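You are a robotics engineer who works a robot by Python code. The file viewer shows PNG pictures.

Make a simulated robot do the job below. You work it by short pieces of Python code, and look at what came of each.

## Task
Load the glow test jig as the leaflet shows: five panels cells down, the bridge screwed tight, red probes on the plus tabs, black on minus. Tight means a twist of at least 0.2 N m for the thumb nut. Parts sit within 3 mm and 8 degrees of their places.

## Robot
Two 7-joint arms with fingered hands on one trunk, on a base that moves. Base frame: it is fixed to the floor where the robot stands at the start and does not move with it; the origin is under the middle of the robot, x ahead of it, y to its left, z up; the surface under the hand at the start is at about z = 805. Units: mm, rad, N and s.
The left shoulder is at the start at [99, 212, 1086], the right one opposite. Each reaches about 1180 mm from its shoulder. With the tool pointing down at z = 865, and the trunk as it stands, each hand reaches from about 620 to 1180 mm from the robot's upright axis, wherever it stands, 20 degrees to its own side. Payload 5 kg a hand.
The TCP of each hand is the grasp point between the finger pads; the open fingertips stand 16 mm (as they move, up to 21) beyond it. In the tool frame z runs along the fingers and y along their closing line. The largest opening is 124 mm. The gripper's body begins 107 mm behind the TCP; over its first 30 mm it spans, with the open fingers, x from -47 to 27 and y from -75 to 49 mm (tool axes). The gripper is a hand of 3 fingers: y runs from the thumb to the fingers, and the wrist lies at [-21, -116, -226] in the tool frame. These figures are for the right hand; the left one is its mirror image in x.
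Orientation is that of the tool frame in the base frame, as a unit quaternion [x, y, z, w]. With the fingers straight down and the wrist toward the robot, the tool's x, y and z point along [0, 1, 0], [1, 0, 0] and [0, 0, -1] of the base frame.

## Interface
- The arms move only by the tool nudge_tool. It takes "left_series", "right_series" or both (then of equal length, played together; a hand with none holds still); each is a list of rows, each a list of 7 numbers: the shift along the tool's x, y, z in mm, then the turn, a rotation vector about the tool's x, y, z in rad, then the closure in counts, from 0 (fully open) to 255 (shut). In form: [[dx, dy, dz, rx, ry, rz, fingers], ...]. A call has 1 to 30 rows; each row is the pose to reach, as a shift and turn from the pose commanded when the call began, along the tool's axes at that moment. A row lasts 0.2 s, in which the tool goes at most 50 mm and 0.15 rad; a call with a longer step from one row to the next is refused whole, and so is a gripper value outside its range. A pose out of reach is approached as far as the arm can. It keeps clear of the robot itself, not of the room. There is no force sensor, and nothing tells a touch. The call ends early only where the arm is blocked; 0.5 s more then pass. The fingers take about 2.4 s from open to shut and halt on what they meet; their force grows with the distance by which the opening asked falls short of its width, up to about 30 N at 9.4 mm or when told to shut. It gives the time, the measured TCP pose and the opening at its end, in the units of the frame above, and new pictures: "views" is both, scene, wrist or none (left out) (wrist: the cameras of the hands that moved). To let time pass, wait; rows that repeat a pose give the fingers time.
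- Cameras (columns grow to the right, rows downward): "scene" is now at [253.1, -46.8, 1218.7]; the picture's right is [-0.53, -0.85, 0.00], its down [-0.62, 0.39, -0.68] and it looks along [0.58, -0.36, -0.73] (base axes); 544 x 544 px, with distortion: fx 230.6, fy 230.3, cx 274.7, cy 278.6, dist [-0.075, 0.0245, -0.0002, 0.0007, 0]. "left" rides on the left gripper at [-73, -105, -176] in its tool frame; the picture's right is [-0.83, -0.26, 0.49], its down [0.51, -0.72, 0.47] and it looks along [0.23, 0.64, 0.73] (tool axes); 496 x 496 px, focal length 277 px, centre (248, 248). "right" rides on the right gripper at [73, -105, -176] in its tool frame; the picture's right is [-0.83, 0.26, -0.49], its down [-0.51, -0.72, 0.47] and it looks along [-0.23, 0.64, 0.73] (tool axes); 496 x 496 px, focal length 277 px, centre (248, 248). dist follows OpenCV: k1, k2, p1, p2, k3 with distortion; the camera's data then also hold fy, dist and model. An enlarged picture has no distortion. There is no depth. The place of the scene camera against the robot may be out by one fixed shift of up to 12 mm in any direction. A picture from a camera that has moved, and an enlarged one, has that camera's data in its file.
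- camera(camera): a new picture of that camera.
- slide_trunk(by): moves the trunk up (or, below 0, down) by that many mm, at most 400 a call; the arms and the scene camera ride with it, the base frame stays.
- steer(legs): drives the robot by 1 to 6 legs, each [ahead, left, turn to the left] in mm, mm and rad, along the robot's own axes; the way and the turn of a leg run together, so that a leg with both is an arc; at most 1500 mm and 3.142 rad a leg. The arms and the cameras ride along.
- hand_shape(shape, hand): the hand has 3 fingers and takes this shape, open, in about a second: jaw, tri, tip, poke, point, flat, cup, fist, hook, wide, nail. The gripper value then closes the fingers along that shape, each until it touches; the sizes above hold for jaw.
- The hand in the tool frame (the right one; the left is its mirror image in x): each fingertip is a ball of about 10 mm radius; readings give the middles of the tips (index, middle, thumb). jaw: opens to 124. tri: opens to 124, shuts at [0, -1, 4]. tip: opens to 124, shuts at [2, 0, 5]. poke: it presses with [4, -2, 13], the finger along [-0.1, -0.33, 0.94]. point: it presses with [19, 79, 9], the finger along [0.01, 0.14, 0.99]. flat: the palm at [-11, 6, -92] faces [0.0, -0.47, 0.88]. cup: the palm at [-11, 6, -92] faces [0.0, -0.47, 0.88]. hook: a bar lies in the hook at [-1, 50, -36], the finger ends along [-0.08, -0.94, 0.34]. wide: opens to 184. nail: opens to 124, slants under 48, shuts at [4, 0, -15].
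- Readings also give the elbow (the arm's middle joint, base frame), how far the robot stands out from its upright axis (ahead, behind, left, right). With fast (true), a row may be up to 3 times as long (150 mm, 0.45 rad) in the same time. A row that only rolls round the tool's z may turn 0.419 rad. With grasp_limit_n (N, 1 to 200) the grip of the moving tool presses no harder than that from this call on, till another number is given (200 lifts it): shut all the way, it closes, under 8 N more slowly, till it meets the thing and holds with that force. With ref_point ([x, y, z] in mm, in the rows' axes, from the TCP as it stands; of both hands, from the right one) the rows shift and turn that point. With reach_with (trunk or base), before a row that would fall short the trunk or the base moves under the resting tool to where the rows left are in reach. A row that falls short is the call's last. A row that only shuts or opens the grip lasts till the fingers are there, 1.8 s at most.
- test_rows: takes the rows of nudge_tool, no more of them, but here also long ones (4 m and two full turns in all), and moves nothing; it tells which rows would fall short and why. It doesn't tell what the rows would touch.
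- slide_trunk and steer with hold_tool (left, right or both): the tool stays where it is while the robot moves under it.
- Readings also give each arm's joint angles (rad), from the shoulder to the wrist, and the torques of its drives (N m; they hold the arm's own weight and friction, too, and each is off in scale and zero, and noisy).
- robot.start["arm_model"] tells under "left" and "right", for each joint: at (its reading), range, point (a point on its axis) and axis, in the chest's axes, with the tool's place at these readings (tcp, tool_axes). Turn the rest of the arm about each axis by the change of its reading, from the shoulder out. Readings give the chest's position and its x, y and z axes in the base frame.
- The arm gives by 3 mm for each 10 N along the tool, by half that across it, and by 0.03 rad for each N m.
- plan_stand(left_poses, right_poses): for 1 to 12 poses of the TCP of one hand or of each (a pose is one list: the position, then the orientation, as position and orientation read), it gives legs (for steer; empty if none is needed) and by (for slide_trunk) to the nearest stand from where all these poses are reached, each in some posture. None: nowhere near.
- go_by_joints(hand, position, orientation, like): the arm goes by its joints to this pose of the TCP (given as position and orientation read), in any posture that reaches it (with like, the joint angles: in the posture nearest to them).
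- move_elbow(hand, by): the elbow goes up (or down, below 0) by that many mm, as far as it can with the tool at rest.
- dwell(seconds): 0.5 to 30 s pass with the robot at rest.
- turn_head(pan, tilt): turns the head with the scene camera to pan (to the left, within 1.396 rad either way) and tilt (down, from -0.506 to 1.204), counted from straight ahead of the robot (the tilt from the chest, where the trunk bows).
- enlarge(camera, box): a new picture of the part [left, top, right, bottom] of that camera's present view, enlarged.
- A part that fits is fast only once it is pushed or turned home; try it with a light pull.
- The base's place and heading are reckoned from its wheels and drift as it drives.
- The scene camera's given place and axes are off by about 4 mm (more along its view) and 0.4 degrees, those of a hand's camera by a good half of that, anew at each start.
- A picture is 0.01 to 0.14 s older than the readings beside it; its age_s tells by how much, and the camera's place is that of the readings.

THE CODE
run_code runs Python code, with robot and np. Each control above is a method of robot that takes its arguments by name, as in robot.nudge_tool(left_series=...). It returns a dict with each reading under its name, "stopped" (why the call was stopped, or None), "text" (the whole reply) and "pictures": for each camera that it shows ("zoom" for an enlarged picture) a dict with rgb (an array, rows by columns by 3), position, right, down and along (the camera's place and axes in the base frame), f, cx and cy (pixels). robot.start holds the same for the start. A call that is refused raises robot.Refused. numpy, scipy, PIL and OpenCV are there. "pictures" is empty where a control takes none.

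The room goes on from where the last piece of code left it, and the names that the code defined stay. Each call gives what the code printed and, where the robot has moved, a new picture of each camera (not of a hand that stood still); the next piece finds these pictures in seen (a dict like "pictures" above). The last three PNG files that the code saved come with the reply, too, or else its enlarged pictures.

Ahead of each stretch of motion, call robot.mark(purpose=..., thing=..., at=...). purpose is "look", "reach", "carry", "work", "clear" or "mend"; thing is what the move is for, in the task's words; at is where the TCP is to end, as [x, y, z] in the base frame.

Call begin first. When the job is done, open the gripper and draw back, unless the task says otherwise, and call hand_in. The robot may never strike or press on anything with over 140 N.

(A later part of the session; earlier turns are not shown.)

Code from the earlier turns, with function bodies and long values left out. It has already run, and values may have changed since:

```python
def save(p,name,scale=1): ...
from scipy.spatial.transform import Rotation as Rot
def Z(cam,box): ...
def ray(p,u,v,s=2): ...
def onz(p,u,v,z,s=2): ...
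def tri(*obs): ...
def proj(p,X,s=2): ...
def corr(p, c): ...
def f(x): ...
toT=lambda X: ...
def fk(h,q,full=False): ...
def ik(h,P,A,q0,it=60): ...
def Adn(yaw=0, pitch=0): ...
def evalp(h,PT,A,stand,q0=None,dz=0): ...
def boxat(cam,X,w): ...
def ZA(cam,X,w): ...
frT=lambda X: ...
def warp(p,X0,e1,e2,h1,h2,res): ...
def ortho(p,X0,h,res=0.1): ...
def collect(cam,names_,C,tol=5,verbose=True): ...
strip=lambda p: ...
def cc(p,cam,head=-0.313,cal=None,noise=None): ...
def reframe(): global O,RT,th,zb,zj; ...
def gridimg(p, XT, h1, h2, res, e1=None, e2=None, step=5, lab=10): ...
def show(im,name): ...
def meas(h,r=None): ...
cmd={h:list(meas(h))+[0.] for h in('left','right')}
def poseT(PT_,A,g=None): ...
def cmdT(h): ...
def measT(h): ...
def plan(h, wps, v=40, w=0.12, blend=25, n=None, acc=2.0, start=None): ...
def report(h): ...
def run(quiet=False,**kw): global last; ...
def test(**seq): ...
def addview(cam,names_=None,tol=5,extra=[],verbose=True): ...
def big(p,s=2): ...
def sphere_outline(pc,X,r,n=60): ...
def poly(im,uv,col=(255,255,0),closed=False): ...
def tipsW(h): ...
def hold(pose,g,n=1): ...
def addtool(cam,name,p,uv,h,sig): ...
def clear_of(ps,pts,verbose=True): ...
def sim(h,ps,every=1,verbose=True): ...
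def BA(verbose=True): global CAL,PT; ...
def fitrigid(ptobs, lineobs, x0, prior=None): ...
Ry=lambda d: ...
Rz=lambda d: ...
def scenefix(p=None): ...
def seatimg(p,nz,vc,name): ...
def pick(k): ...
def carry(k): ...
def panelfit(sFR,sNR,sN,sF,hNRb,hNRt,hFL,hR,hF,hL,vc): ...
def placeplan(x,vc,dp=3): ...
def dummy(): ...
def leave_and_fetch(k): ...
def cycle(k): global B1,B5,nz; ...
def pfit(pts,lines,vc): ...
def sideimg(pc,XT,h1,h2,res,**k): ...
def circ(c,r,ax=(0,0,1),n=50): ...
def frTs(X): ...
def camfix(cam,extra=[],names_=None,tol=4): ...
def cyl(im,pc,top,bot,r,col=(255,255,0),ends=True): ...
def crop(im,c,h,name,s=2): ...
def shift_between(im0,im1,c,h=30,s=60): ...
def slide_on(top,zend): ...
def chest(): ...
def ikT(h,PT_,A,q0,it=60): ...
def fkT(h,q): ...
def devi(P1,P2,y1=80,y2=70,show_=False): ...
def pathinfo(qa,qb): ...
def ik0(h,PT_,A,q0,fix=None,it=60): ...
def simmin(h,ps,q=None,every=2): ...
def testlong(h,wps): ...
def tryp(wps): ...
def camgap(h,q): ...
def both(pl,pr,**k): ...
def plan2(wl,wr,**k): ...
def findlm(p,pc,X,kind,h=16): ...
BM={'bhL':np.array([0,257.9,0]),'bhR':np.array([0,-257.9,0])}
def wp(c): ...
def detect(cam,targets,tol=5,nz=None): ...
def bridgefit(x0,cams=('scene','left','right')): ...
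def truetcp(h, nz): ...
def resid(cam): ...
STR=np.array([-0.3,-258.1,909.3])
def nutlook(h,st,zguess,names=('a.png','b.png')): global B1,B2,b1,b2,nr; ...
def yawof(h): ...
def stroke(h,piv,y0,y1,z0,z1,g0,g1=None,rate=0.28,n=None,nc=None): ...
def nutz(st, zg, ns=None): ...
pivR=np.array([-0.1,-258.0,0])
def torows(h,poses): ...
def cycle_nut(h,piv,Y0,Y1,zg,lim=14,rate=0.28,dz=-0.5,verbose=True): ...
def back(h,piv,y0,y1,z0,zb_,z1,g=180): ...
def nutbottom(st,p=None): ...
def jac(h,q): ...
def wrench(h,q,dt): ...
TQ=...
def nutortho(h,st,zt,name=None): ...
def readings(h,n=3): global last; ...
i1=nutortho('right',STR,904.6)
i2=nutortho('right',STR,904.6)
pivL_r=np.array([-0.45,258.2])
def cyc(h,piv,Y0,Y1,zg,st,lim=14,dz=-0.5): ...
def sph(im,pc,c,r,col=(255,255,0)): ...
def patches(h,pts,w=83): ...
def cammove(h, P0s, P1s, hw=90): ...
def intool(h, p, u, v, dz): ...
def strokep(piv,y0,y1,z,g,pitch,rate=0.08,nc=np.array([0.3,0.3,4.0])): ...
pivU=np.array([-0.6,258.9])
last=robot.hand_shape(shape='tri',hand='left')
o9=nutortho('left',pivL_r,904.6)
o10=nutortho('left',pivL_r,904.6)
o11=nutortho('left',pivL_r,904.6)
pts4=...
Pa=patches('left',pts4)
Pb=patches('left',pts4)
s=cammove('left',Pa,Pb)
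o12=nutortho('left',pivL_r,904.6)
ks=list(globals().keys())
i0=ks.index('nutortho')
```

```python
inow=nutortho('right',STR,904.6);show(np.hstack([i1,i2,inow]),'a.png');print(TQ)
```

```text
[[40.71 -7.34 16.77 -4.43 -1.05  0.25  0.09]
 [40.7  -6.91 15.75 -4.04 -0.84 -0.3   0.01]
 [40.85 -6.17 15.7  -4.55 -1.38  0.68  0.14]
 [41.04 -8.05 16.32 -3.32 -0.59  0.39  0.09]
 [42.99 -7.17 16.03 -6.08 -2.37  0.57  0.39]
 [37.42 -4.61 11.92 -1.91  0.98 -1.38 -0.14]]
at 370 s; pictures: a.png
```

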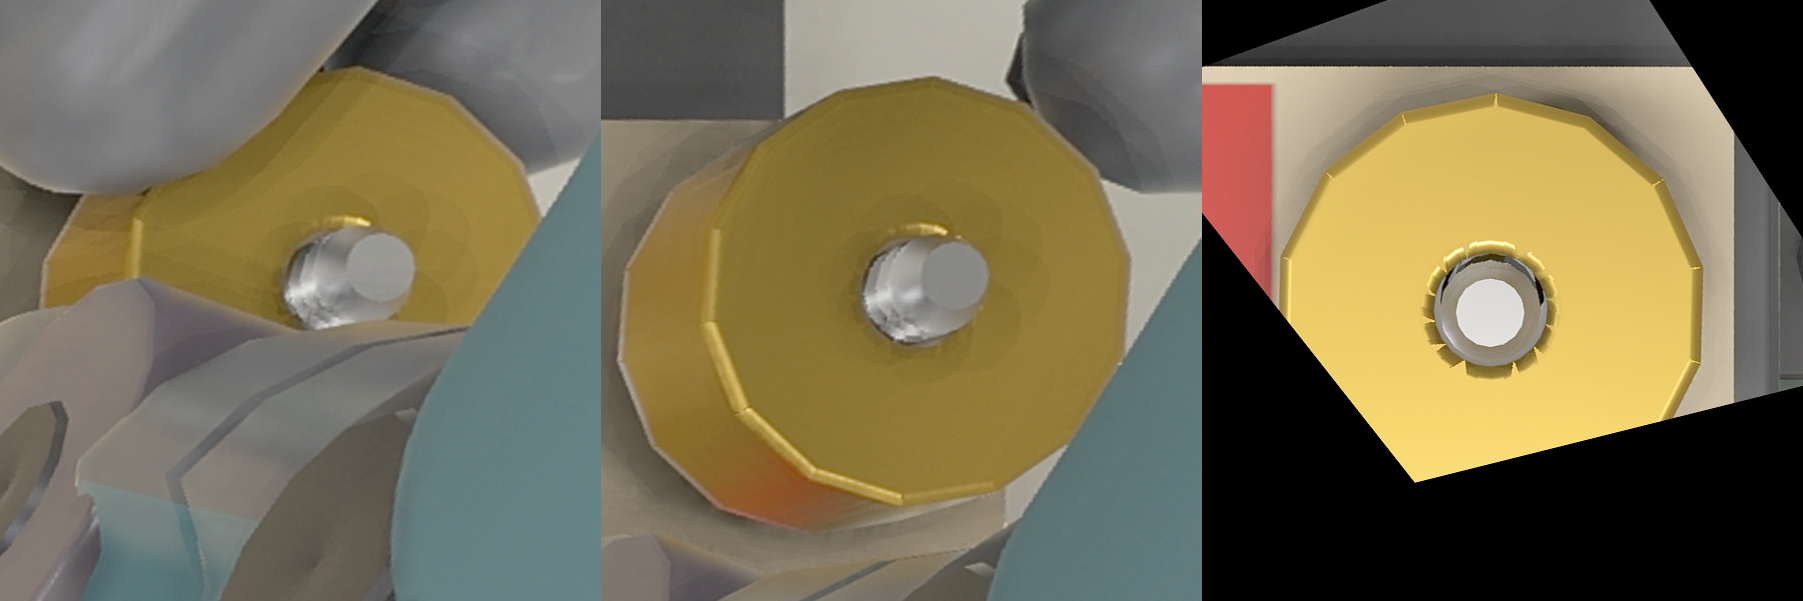

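```python
R_=np.array([[-0.83,-0.26,0.49],[0.51,-0.72,0.47],[0.23,0.64,0.73]])
for P,yw in(([0,440,965],-55),([0,440,965],-70),([20,440,960],-45),([-20,430,955],-60)):
    A=Adn(yw);c=np.array(P)+A@[-73,-105,-176];out=[]
    for n in('b1','b2','b3','b4','b5'):
        d=R_@(A.T@(BM[n]+[0,0,895]-c));out.append((248+277*d[:2]/d[2]).round())
    print(P,yw,c.round(),out)
c=cmdT('left')[0]
wl=plan('left',[poseT([c[0],c[1],945],Adn(-10,3),175)+(16,),poseT([0,440,965],Adn(-60),175)],v=35)
ncR=np.array([-0.3,0.3,4.0]);gR=strokep(pivR,13,12,907.7,180,5,nc=ncR)[-1];gT=toT(gR[0])
wr=plan('right',[poseT([95,-320,940],Adn(0),190)+(20,),poseT([gT[0]+4,gT[1]-4,940],Adn(12,5),180)+(28,),poseT([gT[0],gT[1],925],Adn(12,5),180)+(10,),(gR[0],gR[1],180,6)])
n=max(len(wl),len(wr));wl+=[wl[-1]]*(n-len(wl));wr+=[wr[-1]]*(n-len(wr));test(left=wl,right=wr)
for b in wr: print(toT(b[0]).round(1))
```

```text
[0, 440, 965] -55 [-120.  484. 1141.] [array([325., 141.]), array([335.,  92.]), array([343.,  52.]), array([351.,  18.]), array([357., -11.])]
[0, 440, 965] -70 [-105.  514. 1141.] [array([280., 155.]), array([278., 114.]), array([277.,  82.]), array([277.,  56.]), array([276.,  34.])]
[20, 440, 960] -45 [-106.  463. 1136.] [array([376., 131.]), array([396.,  74.]), array([414.,  25.]), array([429., -17.]), array([442., -53.])]
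[-20, 430, 955] -60 [-136.  484. 1131.] [array([291., 149.]), array([299., 102.]), array([305.,  65.]), array([311.,  33.]), array([315.,   7.])]
every row is in reach
left fingertips at the last pose, as now bent (base frame): [[713.0, 59.0, 960.0], [736.0, 63.0, 960.0], [711.0, 121.0, 961.0]]
right fingertips at the last pose, as now bent (base frame): [[530.0, -564.0, 905.0], [528.0, -588.0, 906.0], [481.0, -571.0, 903.0]]
[ 108.6 -332.4  899.7]
[ 104.2 -328.4  912.8]
[  96.9 -322.2  929.5]
[  82.3 -312.1  938.6]
[  60.3 -298.   940. ]
[  37.  -283.2  940. ]
[  15.5 -269.5  939.2]
[   3.1 -261.2  934.3]
[  -0.1 -258.6  926.4]
[  -0.8 -257.9  919.5]
[  -0.8 -257.8  913.6]
[  -0.8 -257.8  909.2]
[  -0.8 -257.8  907.7]
at 370 s; pictures: scene
```

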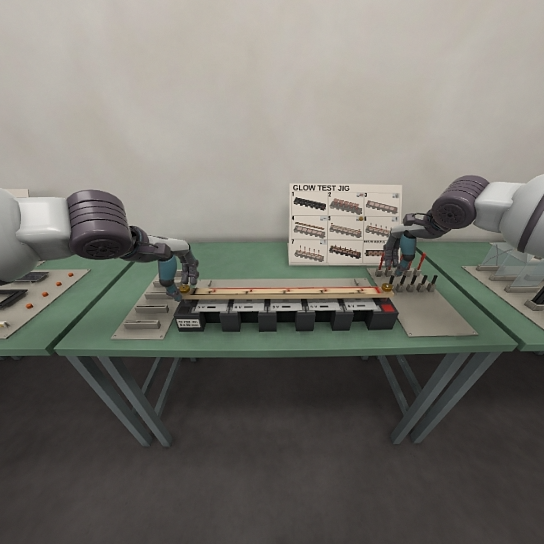

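```python
robot.mark(purpose='reach',thing='first thumb nut',at=list(gR[0]))
run(left=wl,right=wr,grasp_limit_n=27);print(last['right_fingertips'])
pn=ZA('right',frT([0,-258,905]),83);save(pn,'a.png',2)
r0=nutortho('right',STR,904.6)
```

```text
left at [ -0.85 439.47 964.4 ] err [-0.85 -0.53 -0.6 ] rot err mrad [ 0.    0.   -3.19] gap 38.6 g 175 q [ 2.53  1.24 -1.78  1.65  2.09 -1.16 -0.72]
right at [   0.1  -256.37  906.1 ] err [ 0.89  1.47 -1.6 ] rot err mrad [ 0.04  0.89 -4.87] gap 36.4 g 180 q [ 2.54  1.21 -1.89  2.08  1.15 -0.95  0.83]
[[12.5, 26.8, 4.6], [-12.5, 27.2, 4.3], [0.1, -29.3, 2.6]]
at 373 s; pictures: scene, right, left, a.png
```

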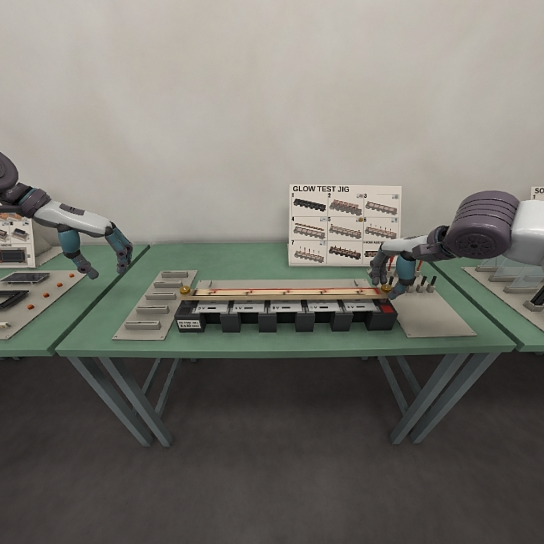

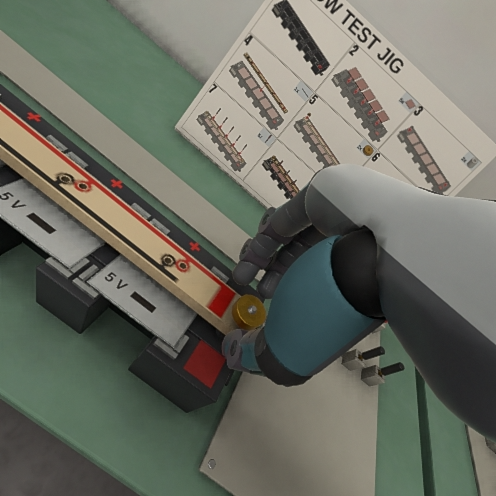

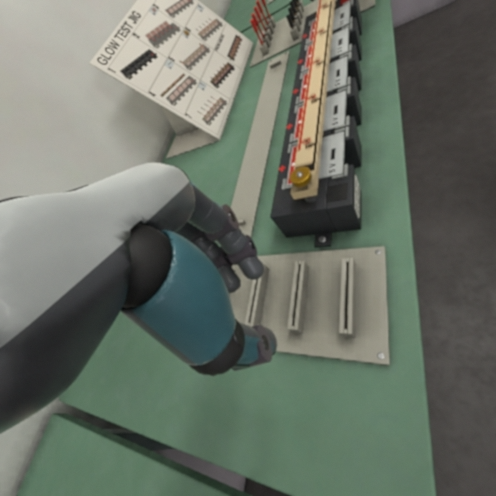

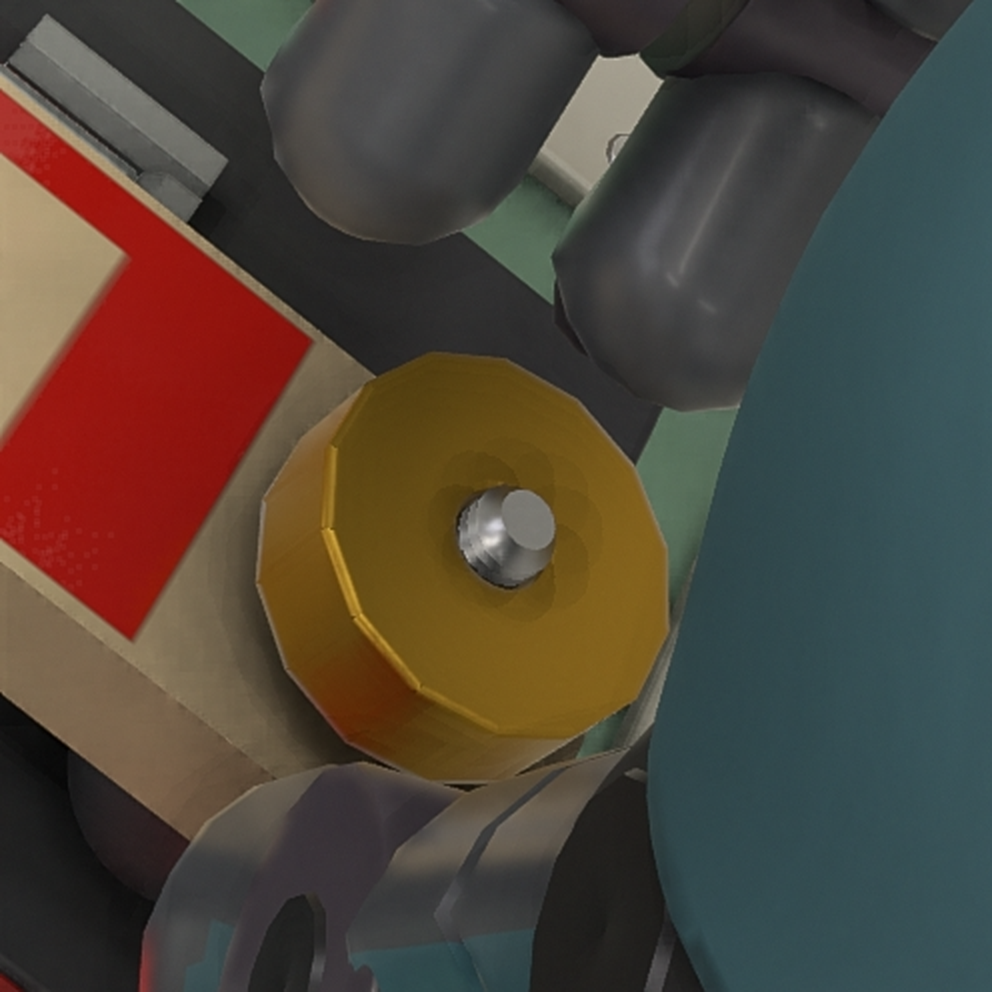

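```python
nt=intool('right',pn,503,538,3.0);print(nt, [intool('right',pn,u,v,z) for u,v,z in((385,125,4.8),)])
nr=camfix('right');print(truetcp('right',nr))
ptsR=[(175,262,891.4),(73,182,891.4),(117,184,859),(225,140,830),(300,40,900),(211,464,804),(204,360,859),(115,280,862),(15,200,862),(370,375,830),(195,246,859),(420,160,850)]
Pa=patches('right',ptsR)
```

```text
[-1.75 -0.4   3.  ] [array([14.23, 24.16,  4.8 ])]
right 6 lm; nz [ 0.83 -0.29 -0.46  0.66 -0.95 -0.22] max res 1.7
[   0.26 -256.55  906.94]
at 373 s; pictures: 1878_zoom.png, 1879_zoom.png, 1880_zoom.png
```

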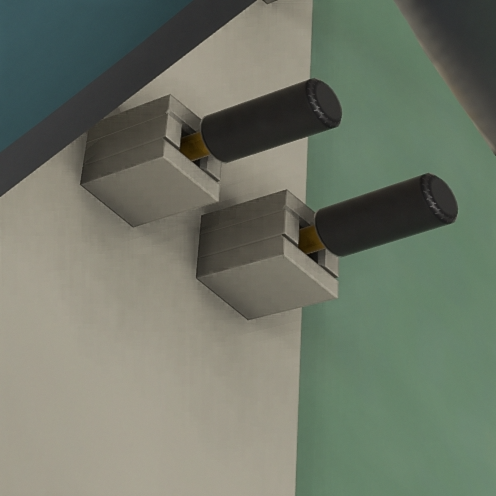

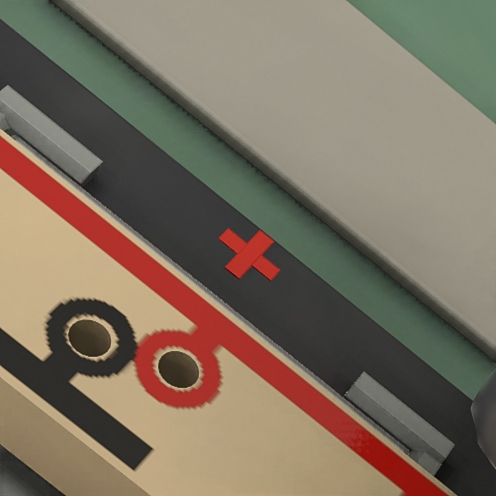

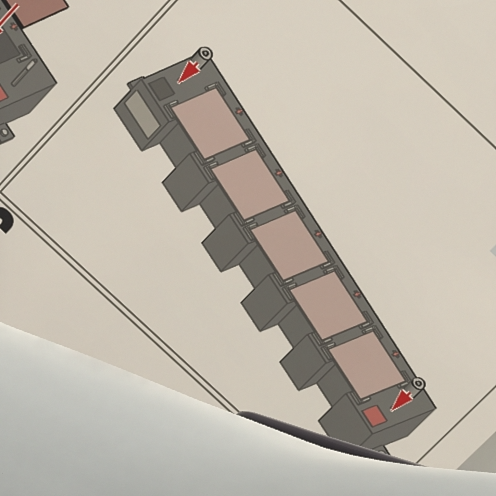

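```python
pivR2=pivR[:2]+[-0.6,-1.2];gR=strokep(pivR2,13,12,908.0,180,5,nc=ncR)[-1]
robot.mark(purpose='work',thing='first thumb nut',at=list(gR[0]))
run(right=[gR]+hold(gR,255,2),grasp_limit_n=27);print(last['right_fingertips'],last['right_joint torques'])
r1=nutortho('right',STR,904.6);ims=[r0,r1];ft=np.array(last['right_fingertips'])
if abs(ft[0,1]-ft[1,1])<4 and last['right_finger_gap']>11:
    run(right=strokep(pivR2,12,-10,908.0,255,5,rate=0.09,nc=ncR),grasp_limit_n=27);print(last['right_fingertips'],last['right_joint torques'])
    r2=nutortho('right',STR,904.6);ims.append(r2)
show(np.hstack(ims),'a.png')
```

```text
right at [  -1.05 -257.05  908.3 ] err [0.34 1.99 0.3 ] rot err mrad [ 0.04  0.89 -4.87] gap 16.8 g 255 q [ 2.54  1.21 -1.89  2.08  1.16 -0.95  0.82]
[[12.0, 14.1, 4.9], [-11.4, 17.7, 3.5], [0.2, -20.0, 2.9]] [30.86, -6.35, 16.6, -2.11, -0.73, 0.71, 0.01]
right at [  -2.48 -255.2   908.2 ] err [-1.19  3.6   0.2 ] rot err mrad [ 6.03  3.22 11.28] gap 13.5 g 255 q [ 2.52  1.14 -1.88  2.13  0.98 -1.21  1.29]
[[12.2, 11.4, 4.3], [-12.3, 18.1, 5.2], [-6.5, -19.0, 3.1]] [33.23, -3.95, 15.7, -5.69, -2.17, -1.12, 0.05]
at 376 s; pictures: scene, right, a.png
```

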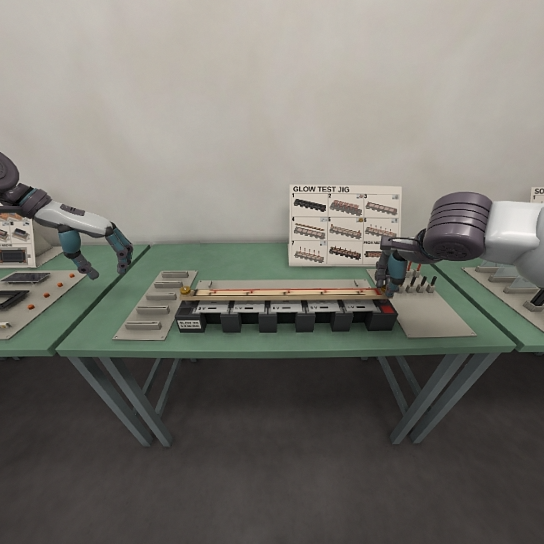

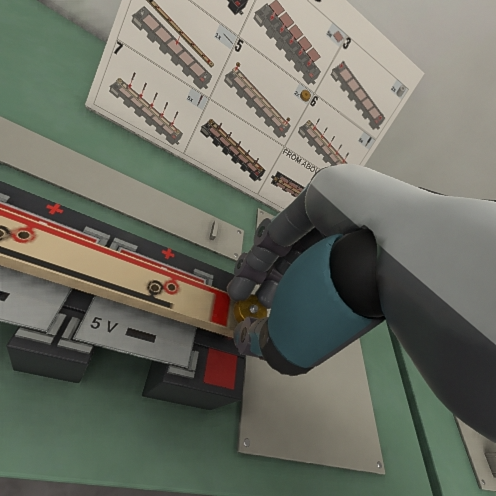

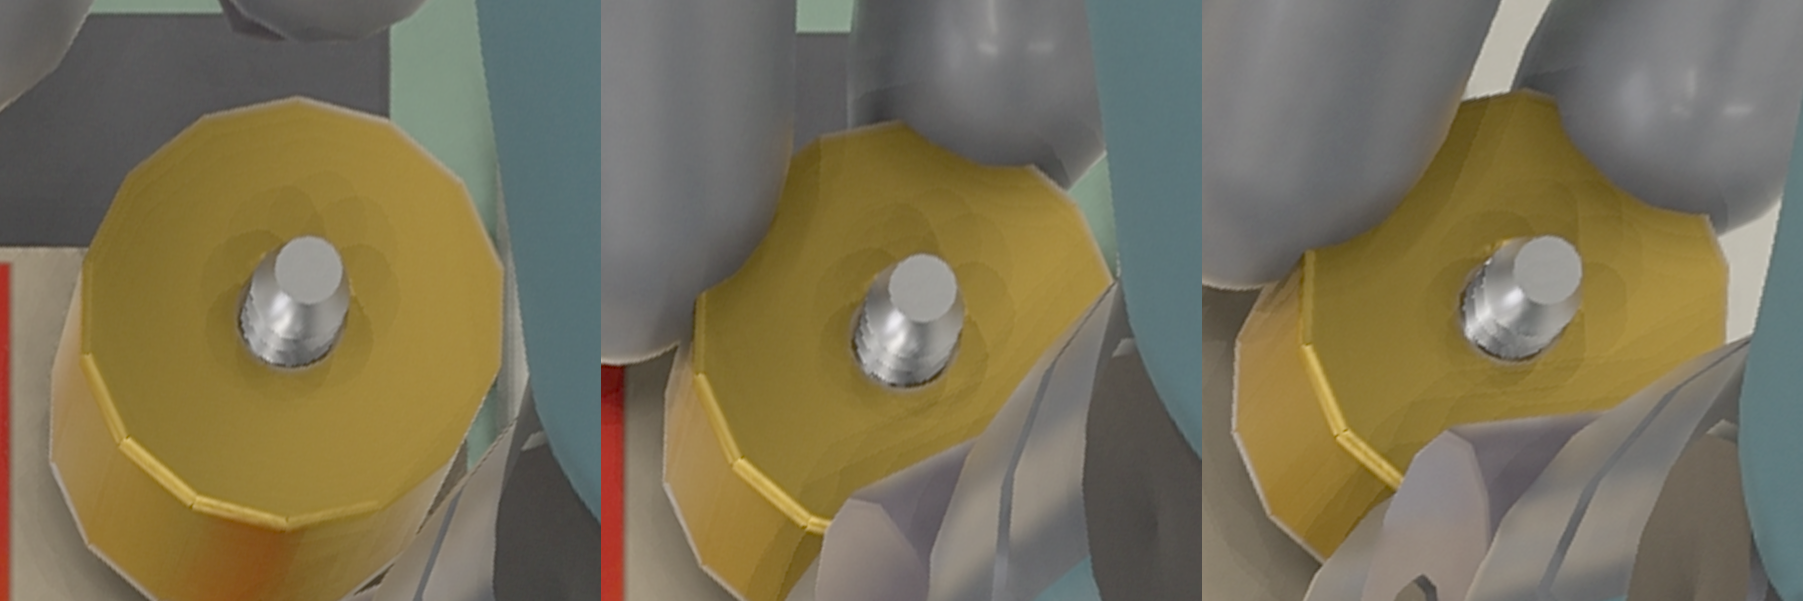

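```python
ptsR=[(162,287,891.4),(20,234,891.4),(56,209,859),(145,112,830),(275,40,900),(245,441,804),(221,368,859),(105,323,862),(378,465,804),(213,232,810),(168,254,859),(358,95,880)]
Pa=patches('right',ptsR)
robot.mark(purpose='clear',thing='first thumb nut',at=list(cmd['right'][0]))
run(right=hold(cmd['right'],178,1),grasp_limit_n=27);print(last['right_fingertips'],last['right_joint torques'])
Pb=patches('right',ptsR);s=cammove('right',Pa,Pb);print('twist N m',-s[5]/0.03)
r3=nutortho('right',STR,904.6);show(np.hstack([r0,r2,r3]),'a.png')
```

```text
right at [  -0.97 -257.97  910.3 ] err [0.32 0.82 2.3 ] rot err mrad [3.52 2.99 3.97] gap 36.0 g 178 q [ 2.52  1.14 -1.88  2.13  0.98 -1.22  1.29]
[[12.3, 27.7, 5.4], [-11.5, 28.4, 5.0], [-0.1, -30.4, 4.2]] [31.89, -7.28, 15.32, -1.85, -0.84, 0.26, -0.01]
10 patches; shift [ 0.07 -2.48  0.23] turn mrad [-2.34 -0.19 -8.27] sd [0.18 0.12 0.1 ] res px 0.84
twist N m 0.27560055374014136
at 377 s; pictures: scene, right, a.png
```

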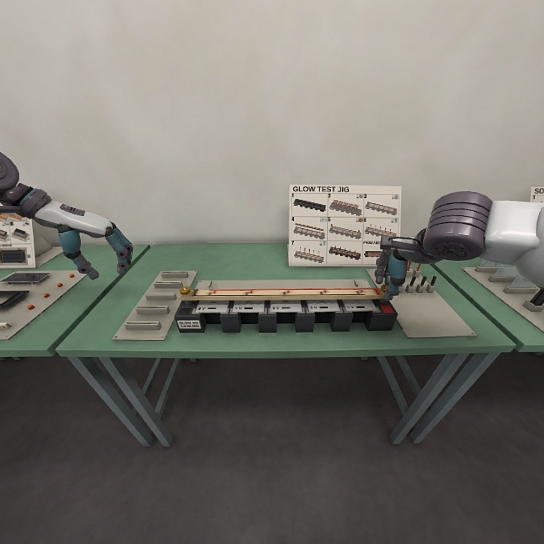

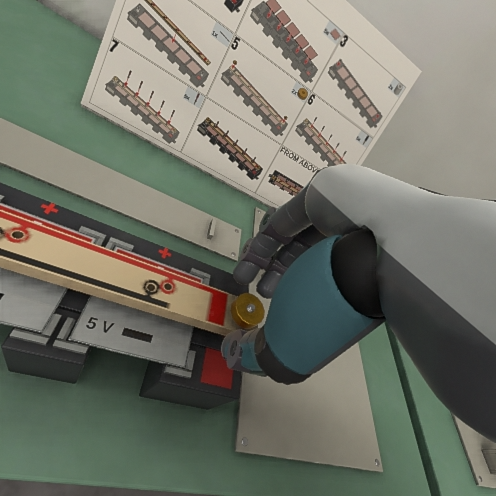

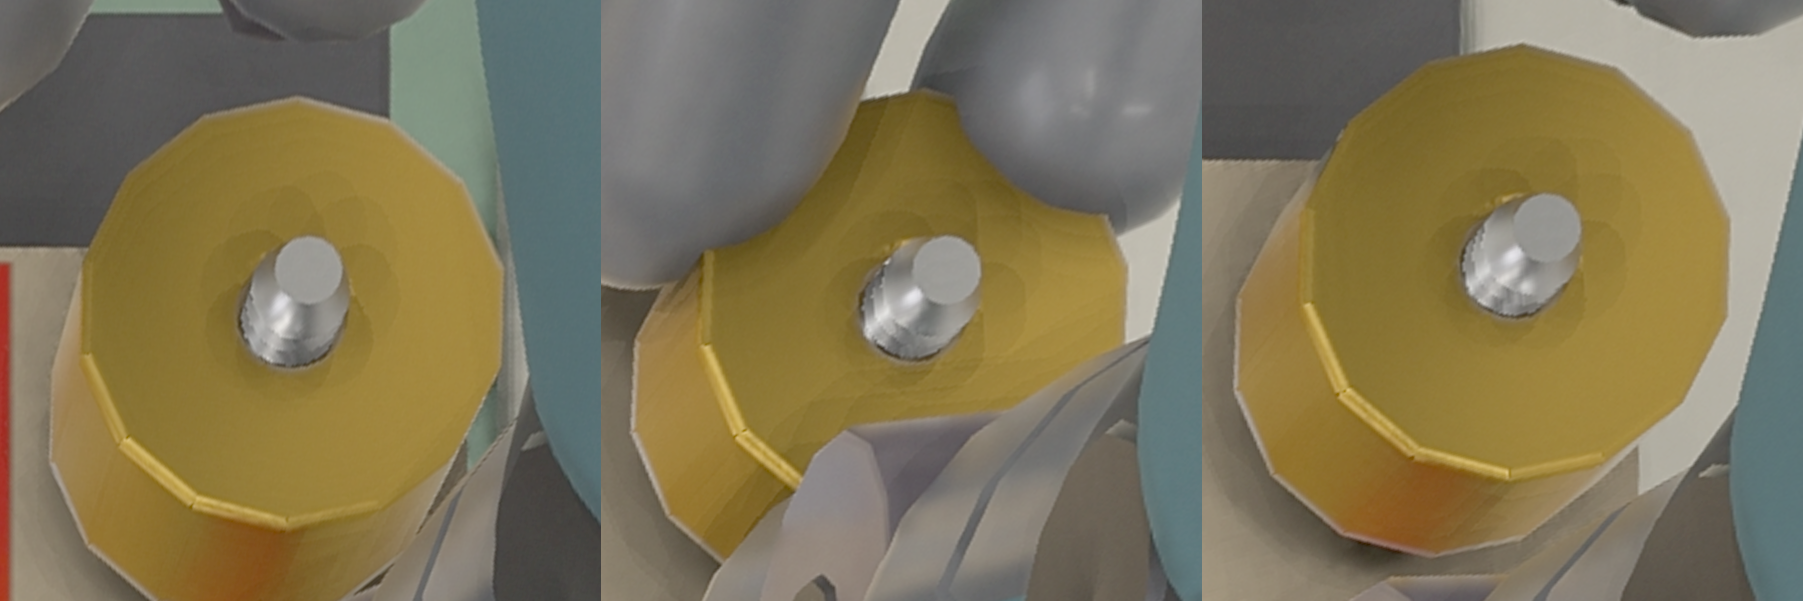

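```python
xb,E=bridgefit([-0.5,0,891.4,0,0,0])
HP={n:xb[:3]+Rot.from_rotvec(xb[3:6]).apply(m) for n,m in BM.items() if n[:2]!='bh'}
print({k:v.round(2) for k,v in HP.items()})
p=ZA('scene',frT([150,-400,860]),91);save(p,'a.png',2)
```

```text
{'scene': ['sq', 'bar1', 'bar2', 'bar3', 'bar4', 'bar5', 'r1', 'r2', 'r3', 'r4', 'r5'], 'left': ['plus1', 'plus2', 'plus3', 'plus5', 'bar1', 'bar2', 'bar3', 'bar4', 'bar5', 'r1', 'r2', 'r3', 'r4'], 'right': ['plus4', 'plus5', 'bar5', 'r4', 'b5', 'r5']}
pose [  0.01  -0.82 890.89] [ 0.    0.29 -0.06] max res 2.2 sd [0.08 0.07 0.12]
hole bottoms {'bhL': array([  0.21, 257.08, 878.9 ]), 'bhR': array([  -0.32, -258.72,  878.88])}
{'b1': array([ -2.19, 194.68, 890.91]), 'r1': array([  2.6 , 183.68, 890.88]), 'b2': array([ -2.29,  99.68, 890.9 ]), 'r2': array([  2.5 ,  88.68, 890.88]), 'b3': array([ -2.39,   4.68, 890.9 ]), 'r3': array([  2.4 ,  -6.32, 890.87]), 'b4': array([ -2.48, -90.32, 890.9 ]), 'r4': array([   2.31, -101.32,  890.87]), 'b5': array([  -2.58, -185.32,  890.89]), 'r5': array([   2.21, -196.32,  890.87])}
at 377 s; pictures: a.png
```

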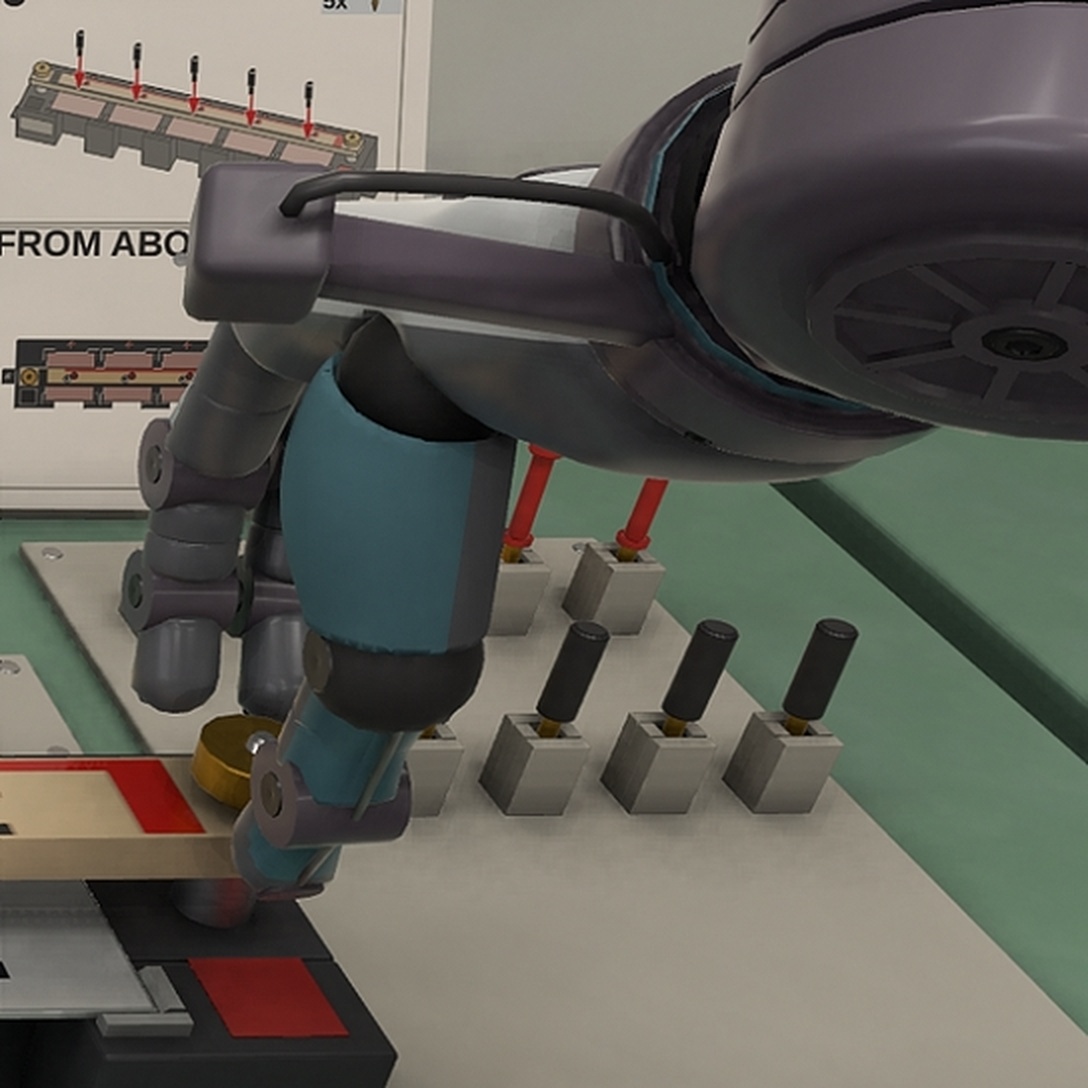

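```python
AP=Adn(0,3.5);PC=np.array([0,2.5,4.0]);OFF=np.array([-0.5,-1.2,0.5])
def gripat(top,depth=10): return np.array(top)-[0,0,depth]-AP@PC+OFF
G=gripat([110.2,-333.8,860.8]);print(G)
c=cmdT('right')[0]
robot.mark(purpose='reach',thing='black probe',at=list(frT(G)))
ps=plan('right',[poseT([c[0],c[1],936],Adn(-10,5),178)+(14,),poseT([G[0]-30,G[1]+12,936],AP,200)+(30,),poseT([G[0],G[1],895],AP,200)+(25,),poseT(G+[0,0,12],AP,200)+(16,),poseT(G,AP,200)+(9,)])
for b in ps: print(toT(b[0]).round(1))
run(right=ps,grasp_limit_n=10);print(last['right_fingertips'])
pn=ZA('right',frT([110,-334,850]),83);save(pn,'a.png',2);pS=ZA('scene',frT([110,-334,850]),91);save(pS,'b.png',2)
```

```text
[ 106.96 -335.    855.14]
[  -1.3 -258.8  911.4]
[  -1.3 -258.8  921. ]
[   3.6 -262.8  931.5]
[  18.8 -275.3  935.9]
[  41.  -293.5  936. ]
[  62.9 -311.1  935. ]
[  81.4 -323.7  926.5]
[  95.9 -330.6  909.8]
[ 104.6 -334.1  892.1]
[ 107.  -335.   876.5]
[ 107.  -335.   864.2]
[ 107.  -335.   857.3]
[ 107.  -335.   855.1]
right at [ 107.96 -334.87  853.9 ] err [ 1.    0.13 -1.24] rot err mrad [-4.42 -2.57 -0.4 ] gap 26.4 g 200 q [ 2.46  1.09 -1.93  1.76  1.13 -0.89  0.87]
[[11.5, 23.3, 4.6], [-12.7, 23.6, 4.9], [0.1, -25.3, 4.3]]
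at 380 s; pictures: scene, right, a.png, b.png
```

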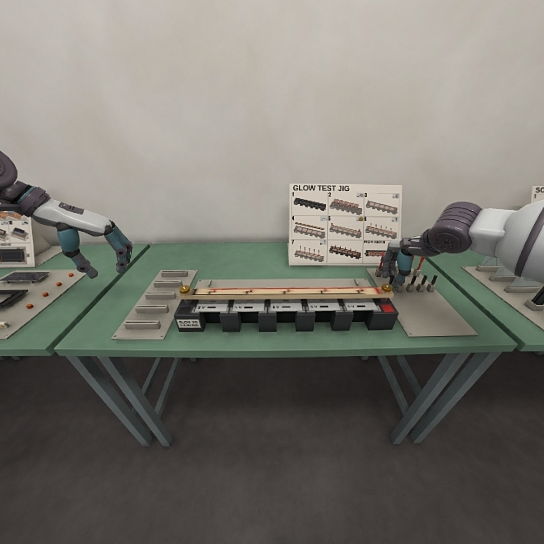

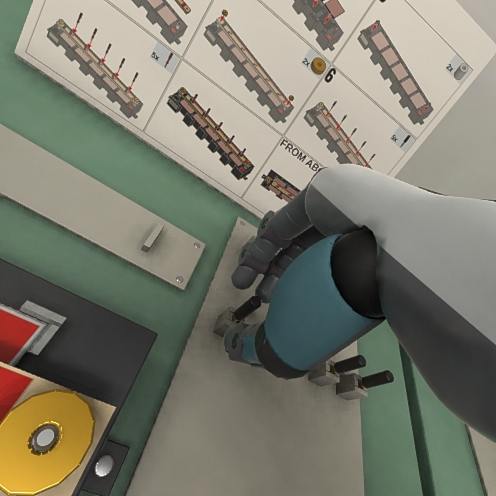

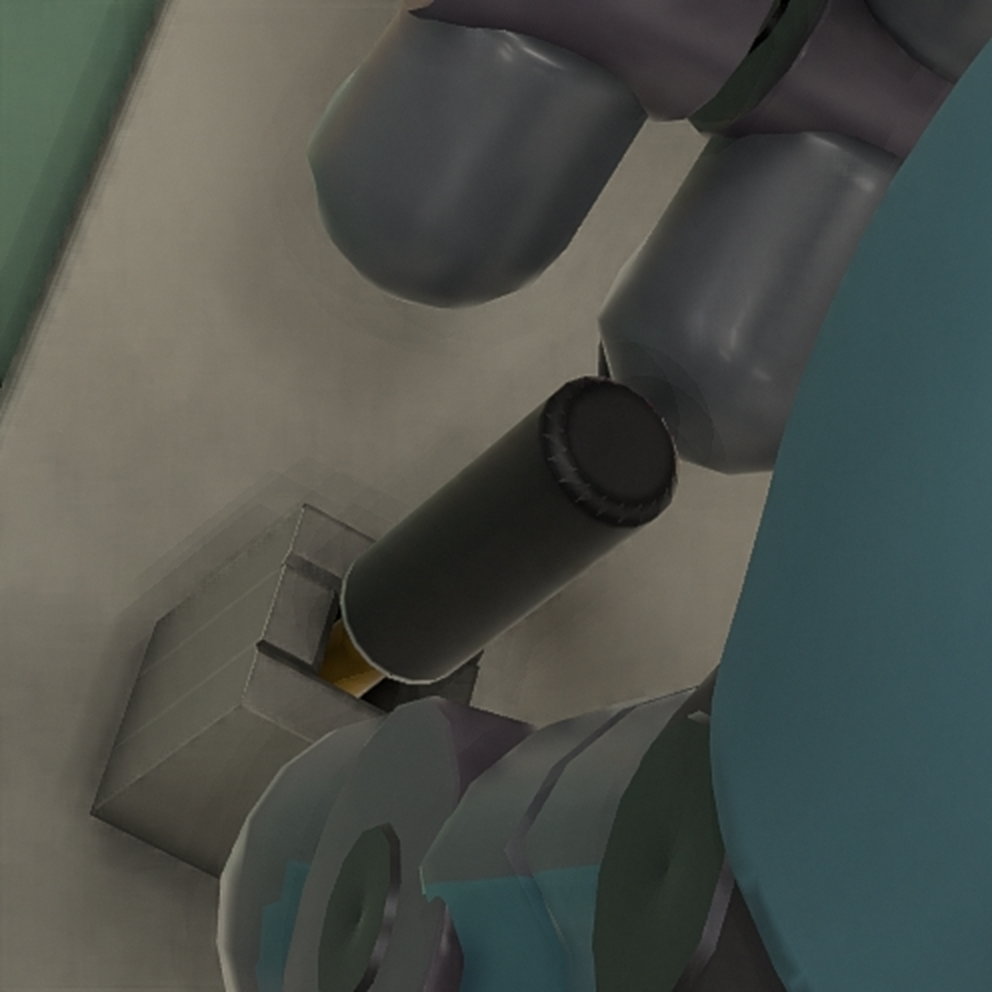

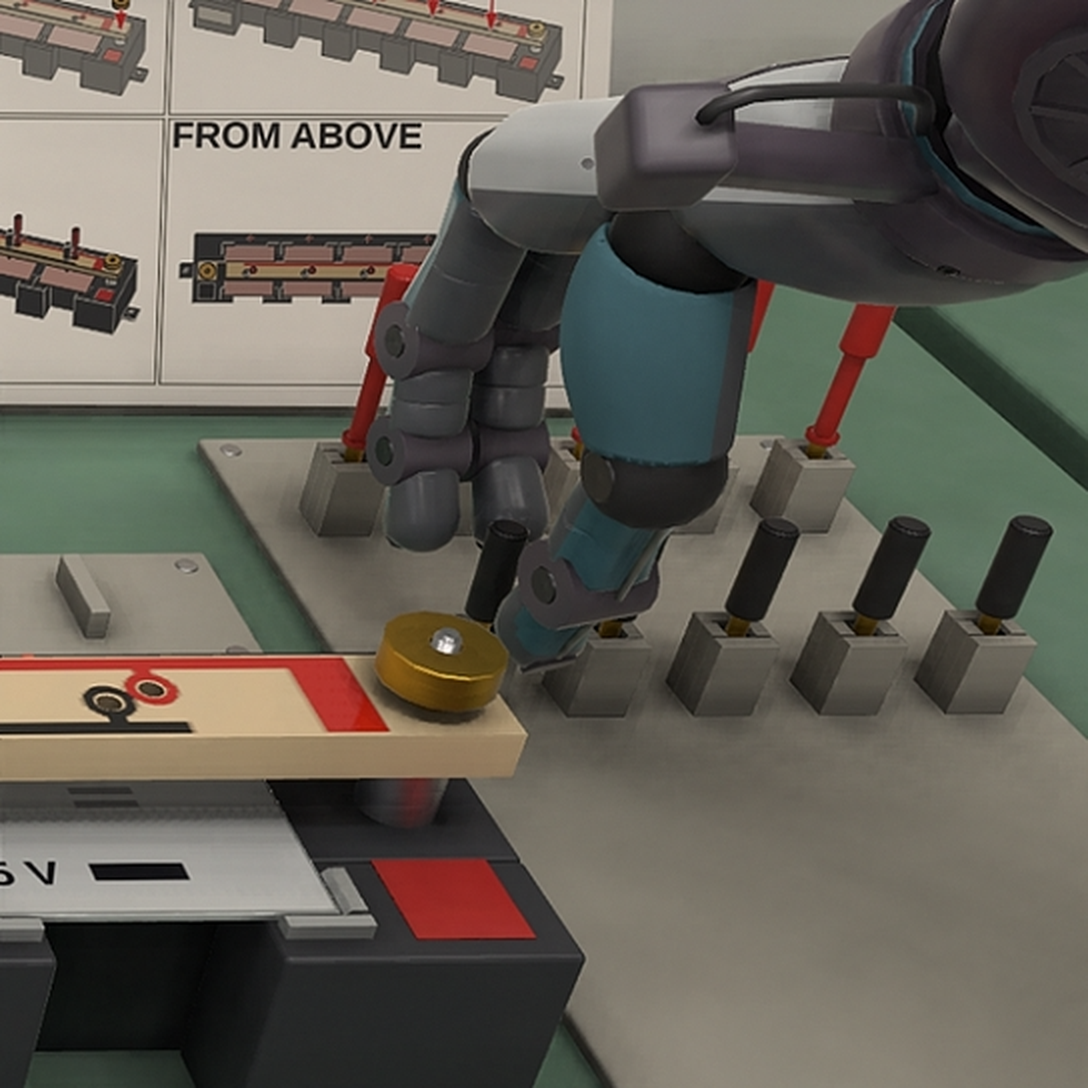

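```python
for dz in(-5.5,-6.5,-7.5): print(intool('right',pn,617,443,dz))
ns=camfix('scene');X,e=tri((cc(pS,'scene',noise=ns),510,526),(cc(pn,'right'),617,443));print(toT(X),e,toT(onz(cc(pS,'scene',noise=ns),510,526,860.8)))
print('index tip',intool('right',pn,440,180,4.8))
```

```text
[-0.38  4.92 -5.5 ]
[ 0.07  4.29 -6.5 ]
[ 0.51  3.66 -7.5 ]
scene 6 lm; nz [-0.09  0.07 -0.16 -0.29 -0.47  0.02] max res 0.6
[ 111.8  -334.48  860.87] [0.23 0.23] [ 112.02 -334.35  860.8 ]
index tip [12.82 22.76  4.8 ]
at 380 s; pictures: 1987_zoom.png, 1988_zoom.png, 1989_zoom.png
```

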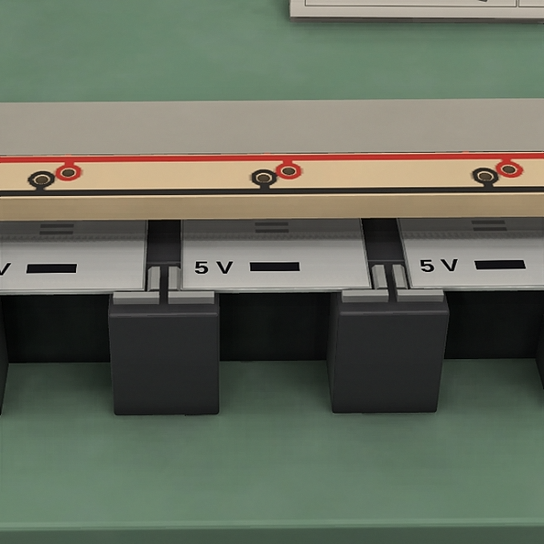

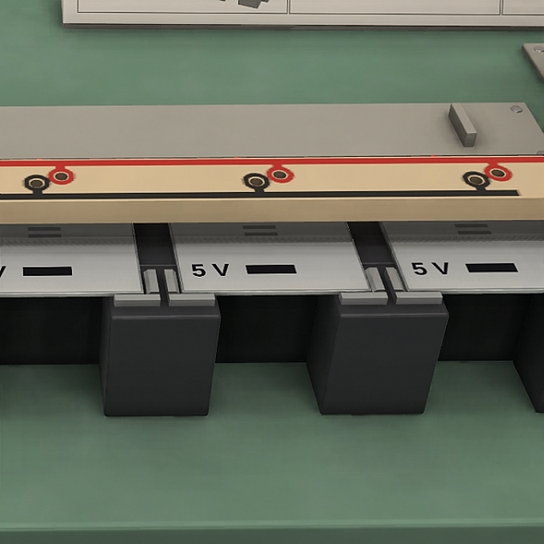

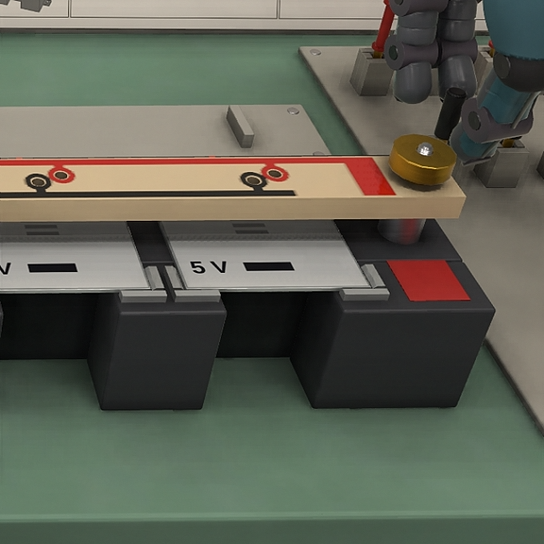

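```python
G=G+[0.8,0,0]
robot.mark(purpose='carry',thing='black probe',at=list(frT(HP['b1']+[0,0,22])))
run(right=hold(poseT(G,AP),255,2),grasp_limit_n=10);print(last['right_fingertips'])
pn=ZA('right',frT([110,-334,850]),83);save(pn,'a.png',2);pS=ZA('scene',frT([110,-334,850]),91);save(pS,'b.png',2)
```

```text
right at [ 107.23 -335.52  855.2 ] err [-0.53 -0.52  0.06] rot err mrad [-4.33 -2.56 -3.19] gap 0.0 g 255 q [ 2.45  1.09 -1.93  1.76  1.13 -0.89  0.86]
[[12.2, 3.0, 3.8], [-12.9, 7.3, 4.5], [1.6, -8.1, 3.0]]
at 383 s; pictures: scene, right, a.png, b.png
```

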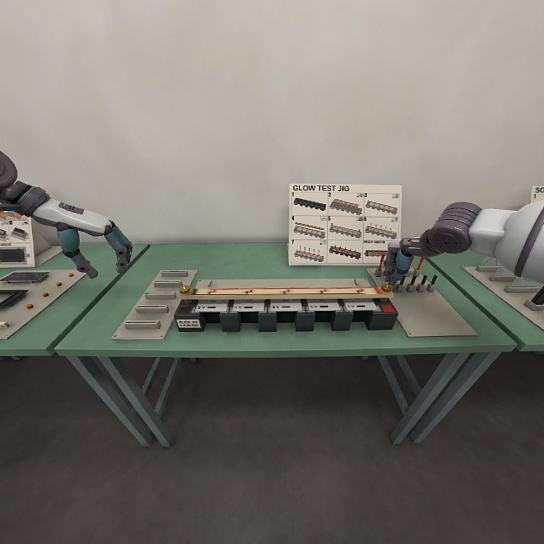

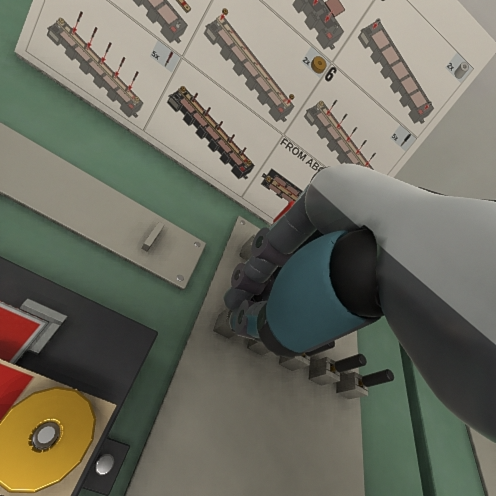

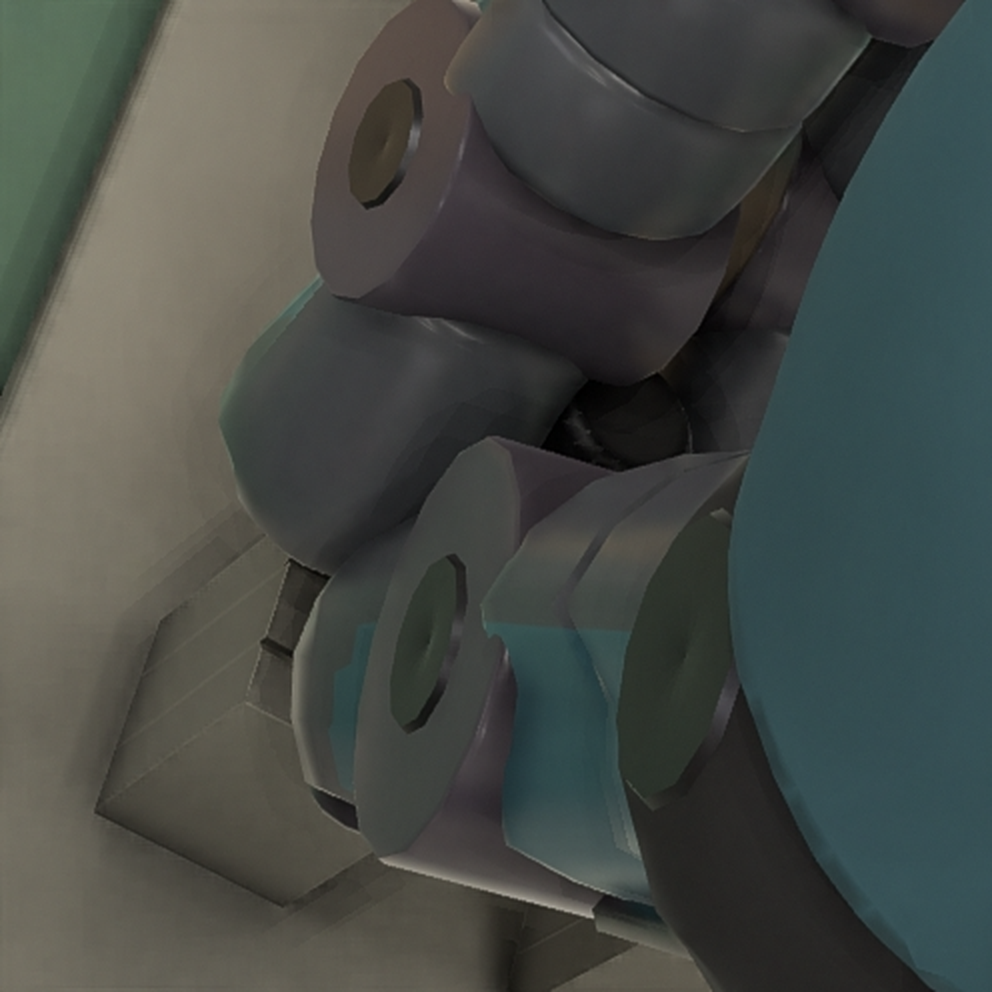

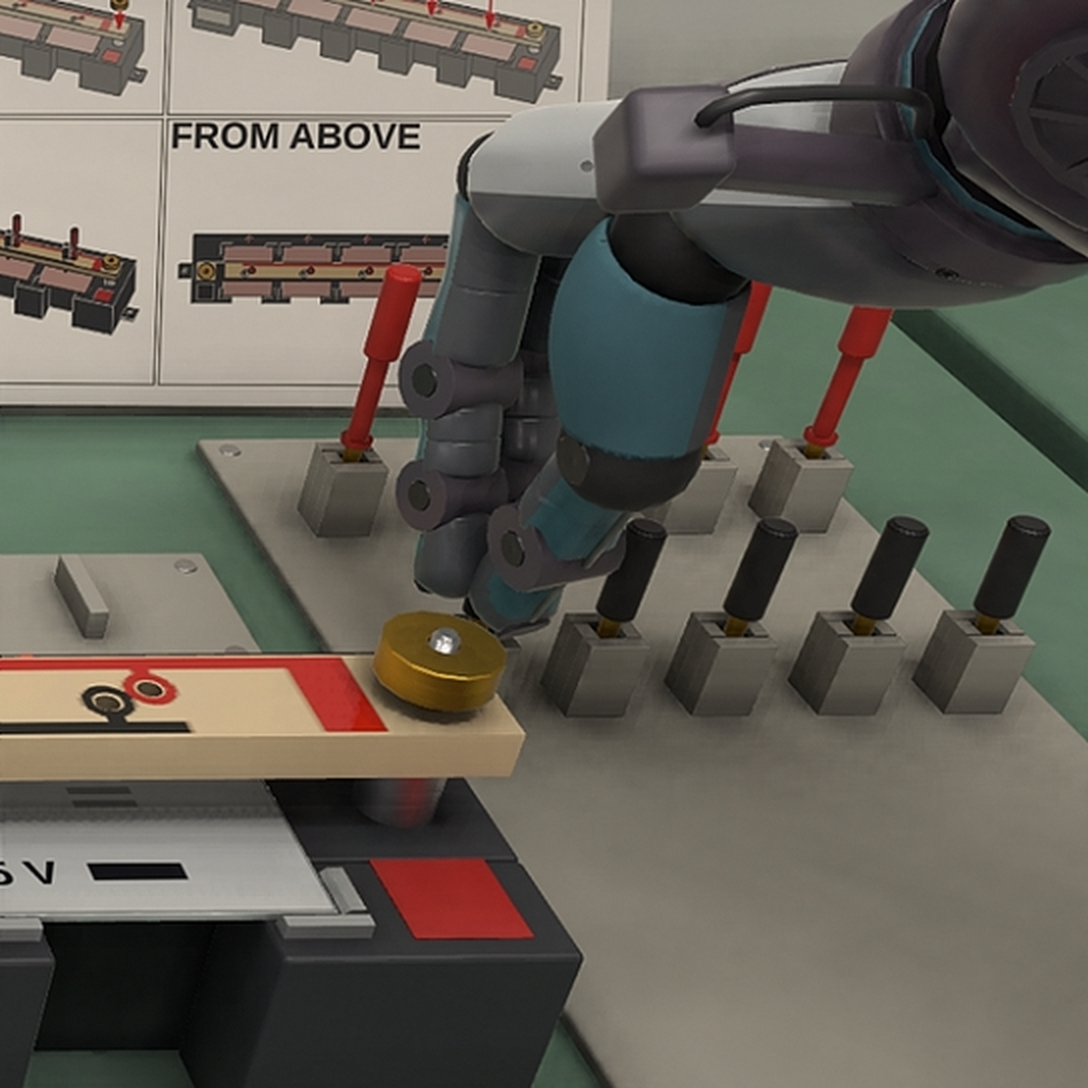

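```python
run(right=plan('right',[poseT(G+[0,0,19],AP,255)],v=8,acc=1.5),grasp_limit_n=10);print(last['right_fingertips'])
pn=ZA('right',frT([110,-334,850]),83);save(pn,'a.png',2);pS=ZA('scene',frT([110,-334,850]),91);save(pS,'b.png',2)
```

```text
right at [ 107.28 -334.04  874.9 ] err [-0.48  0.96  0.76] rot err mrad [-4.37 -2.61 -2.02] gap 0.0 g 255 q [ 2.47  1.09 -1.91  1.76  1.16 -0.92  0.84]
[[11.8, 2.1, 4.3], [-12.3, 7.5, 4.3], [1.4, -7.1, 2.3]]
at 384 s; pictures: scene, right, a.png, b.png
```

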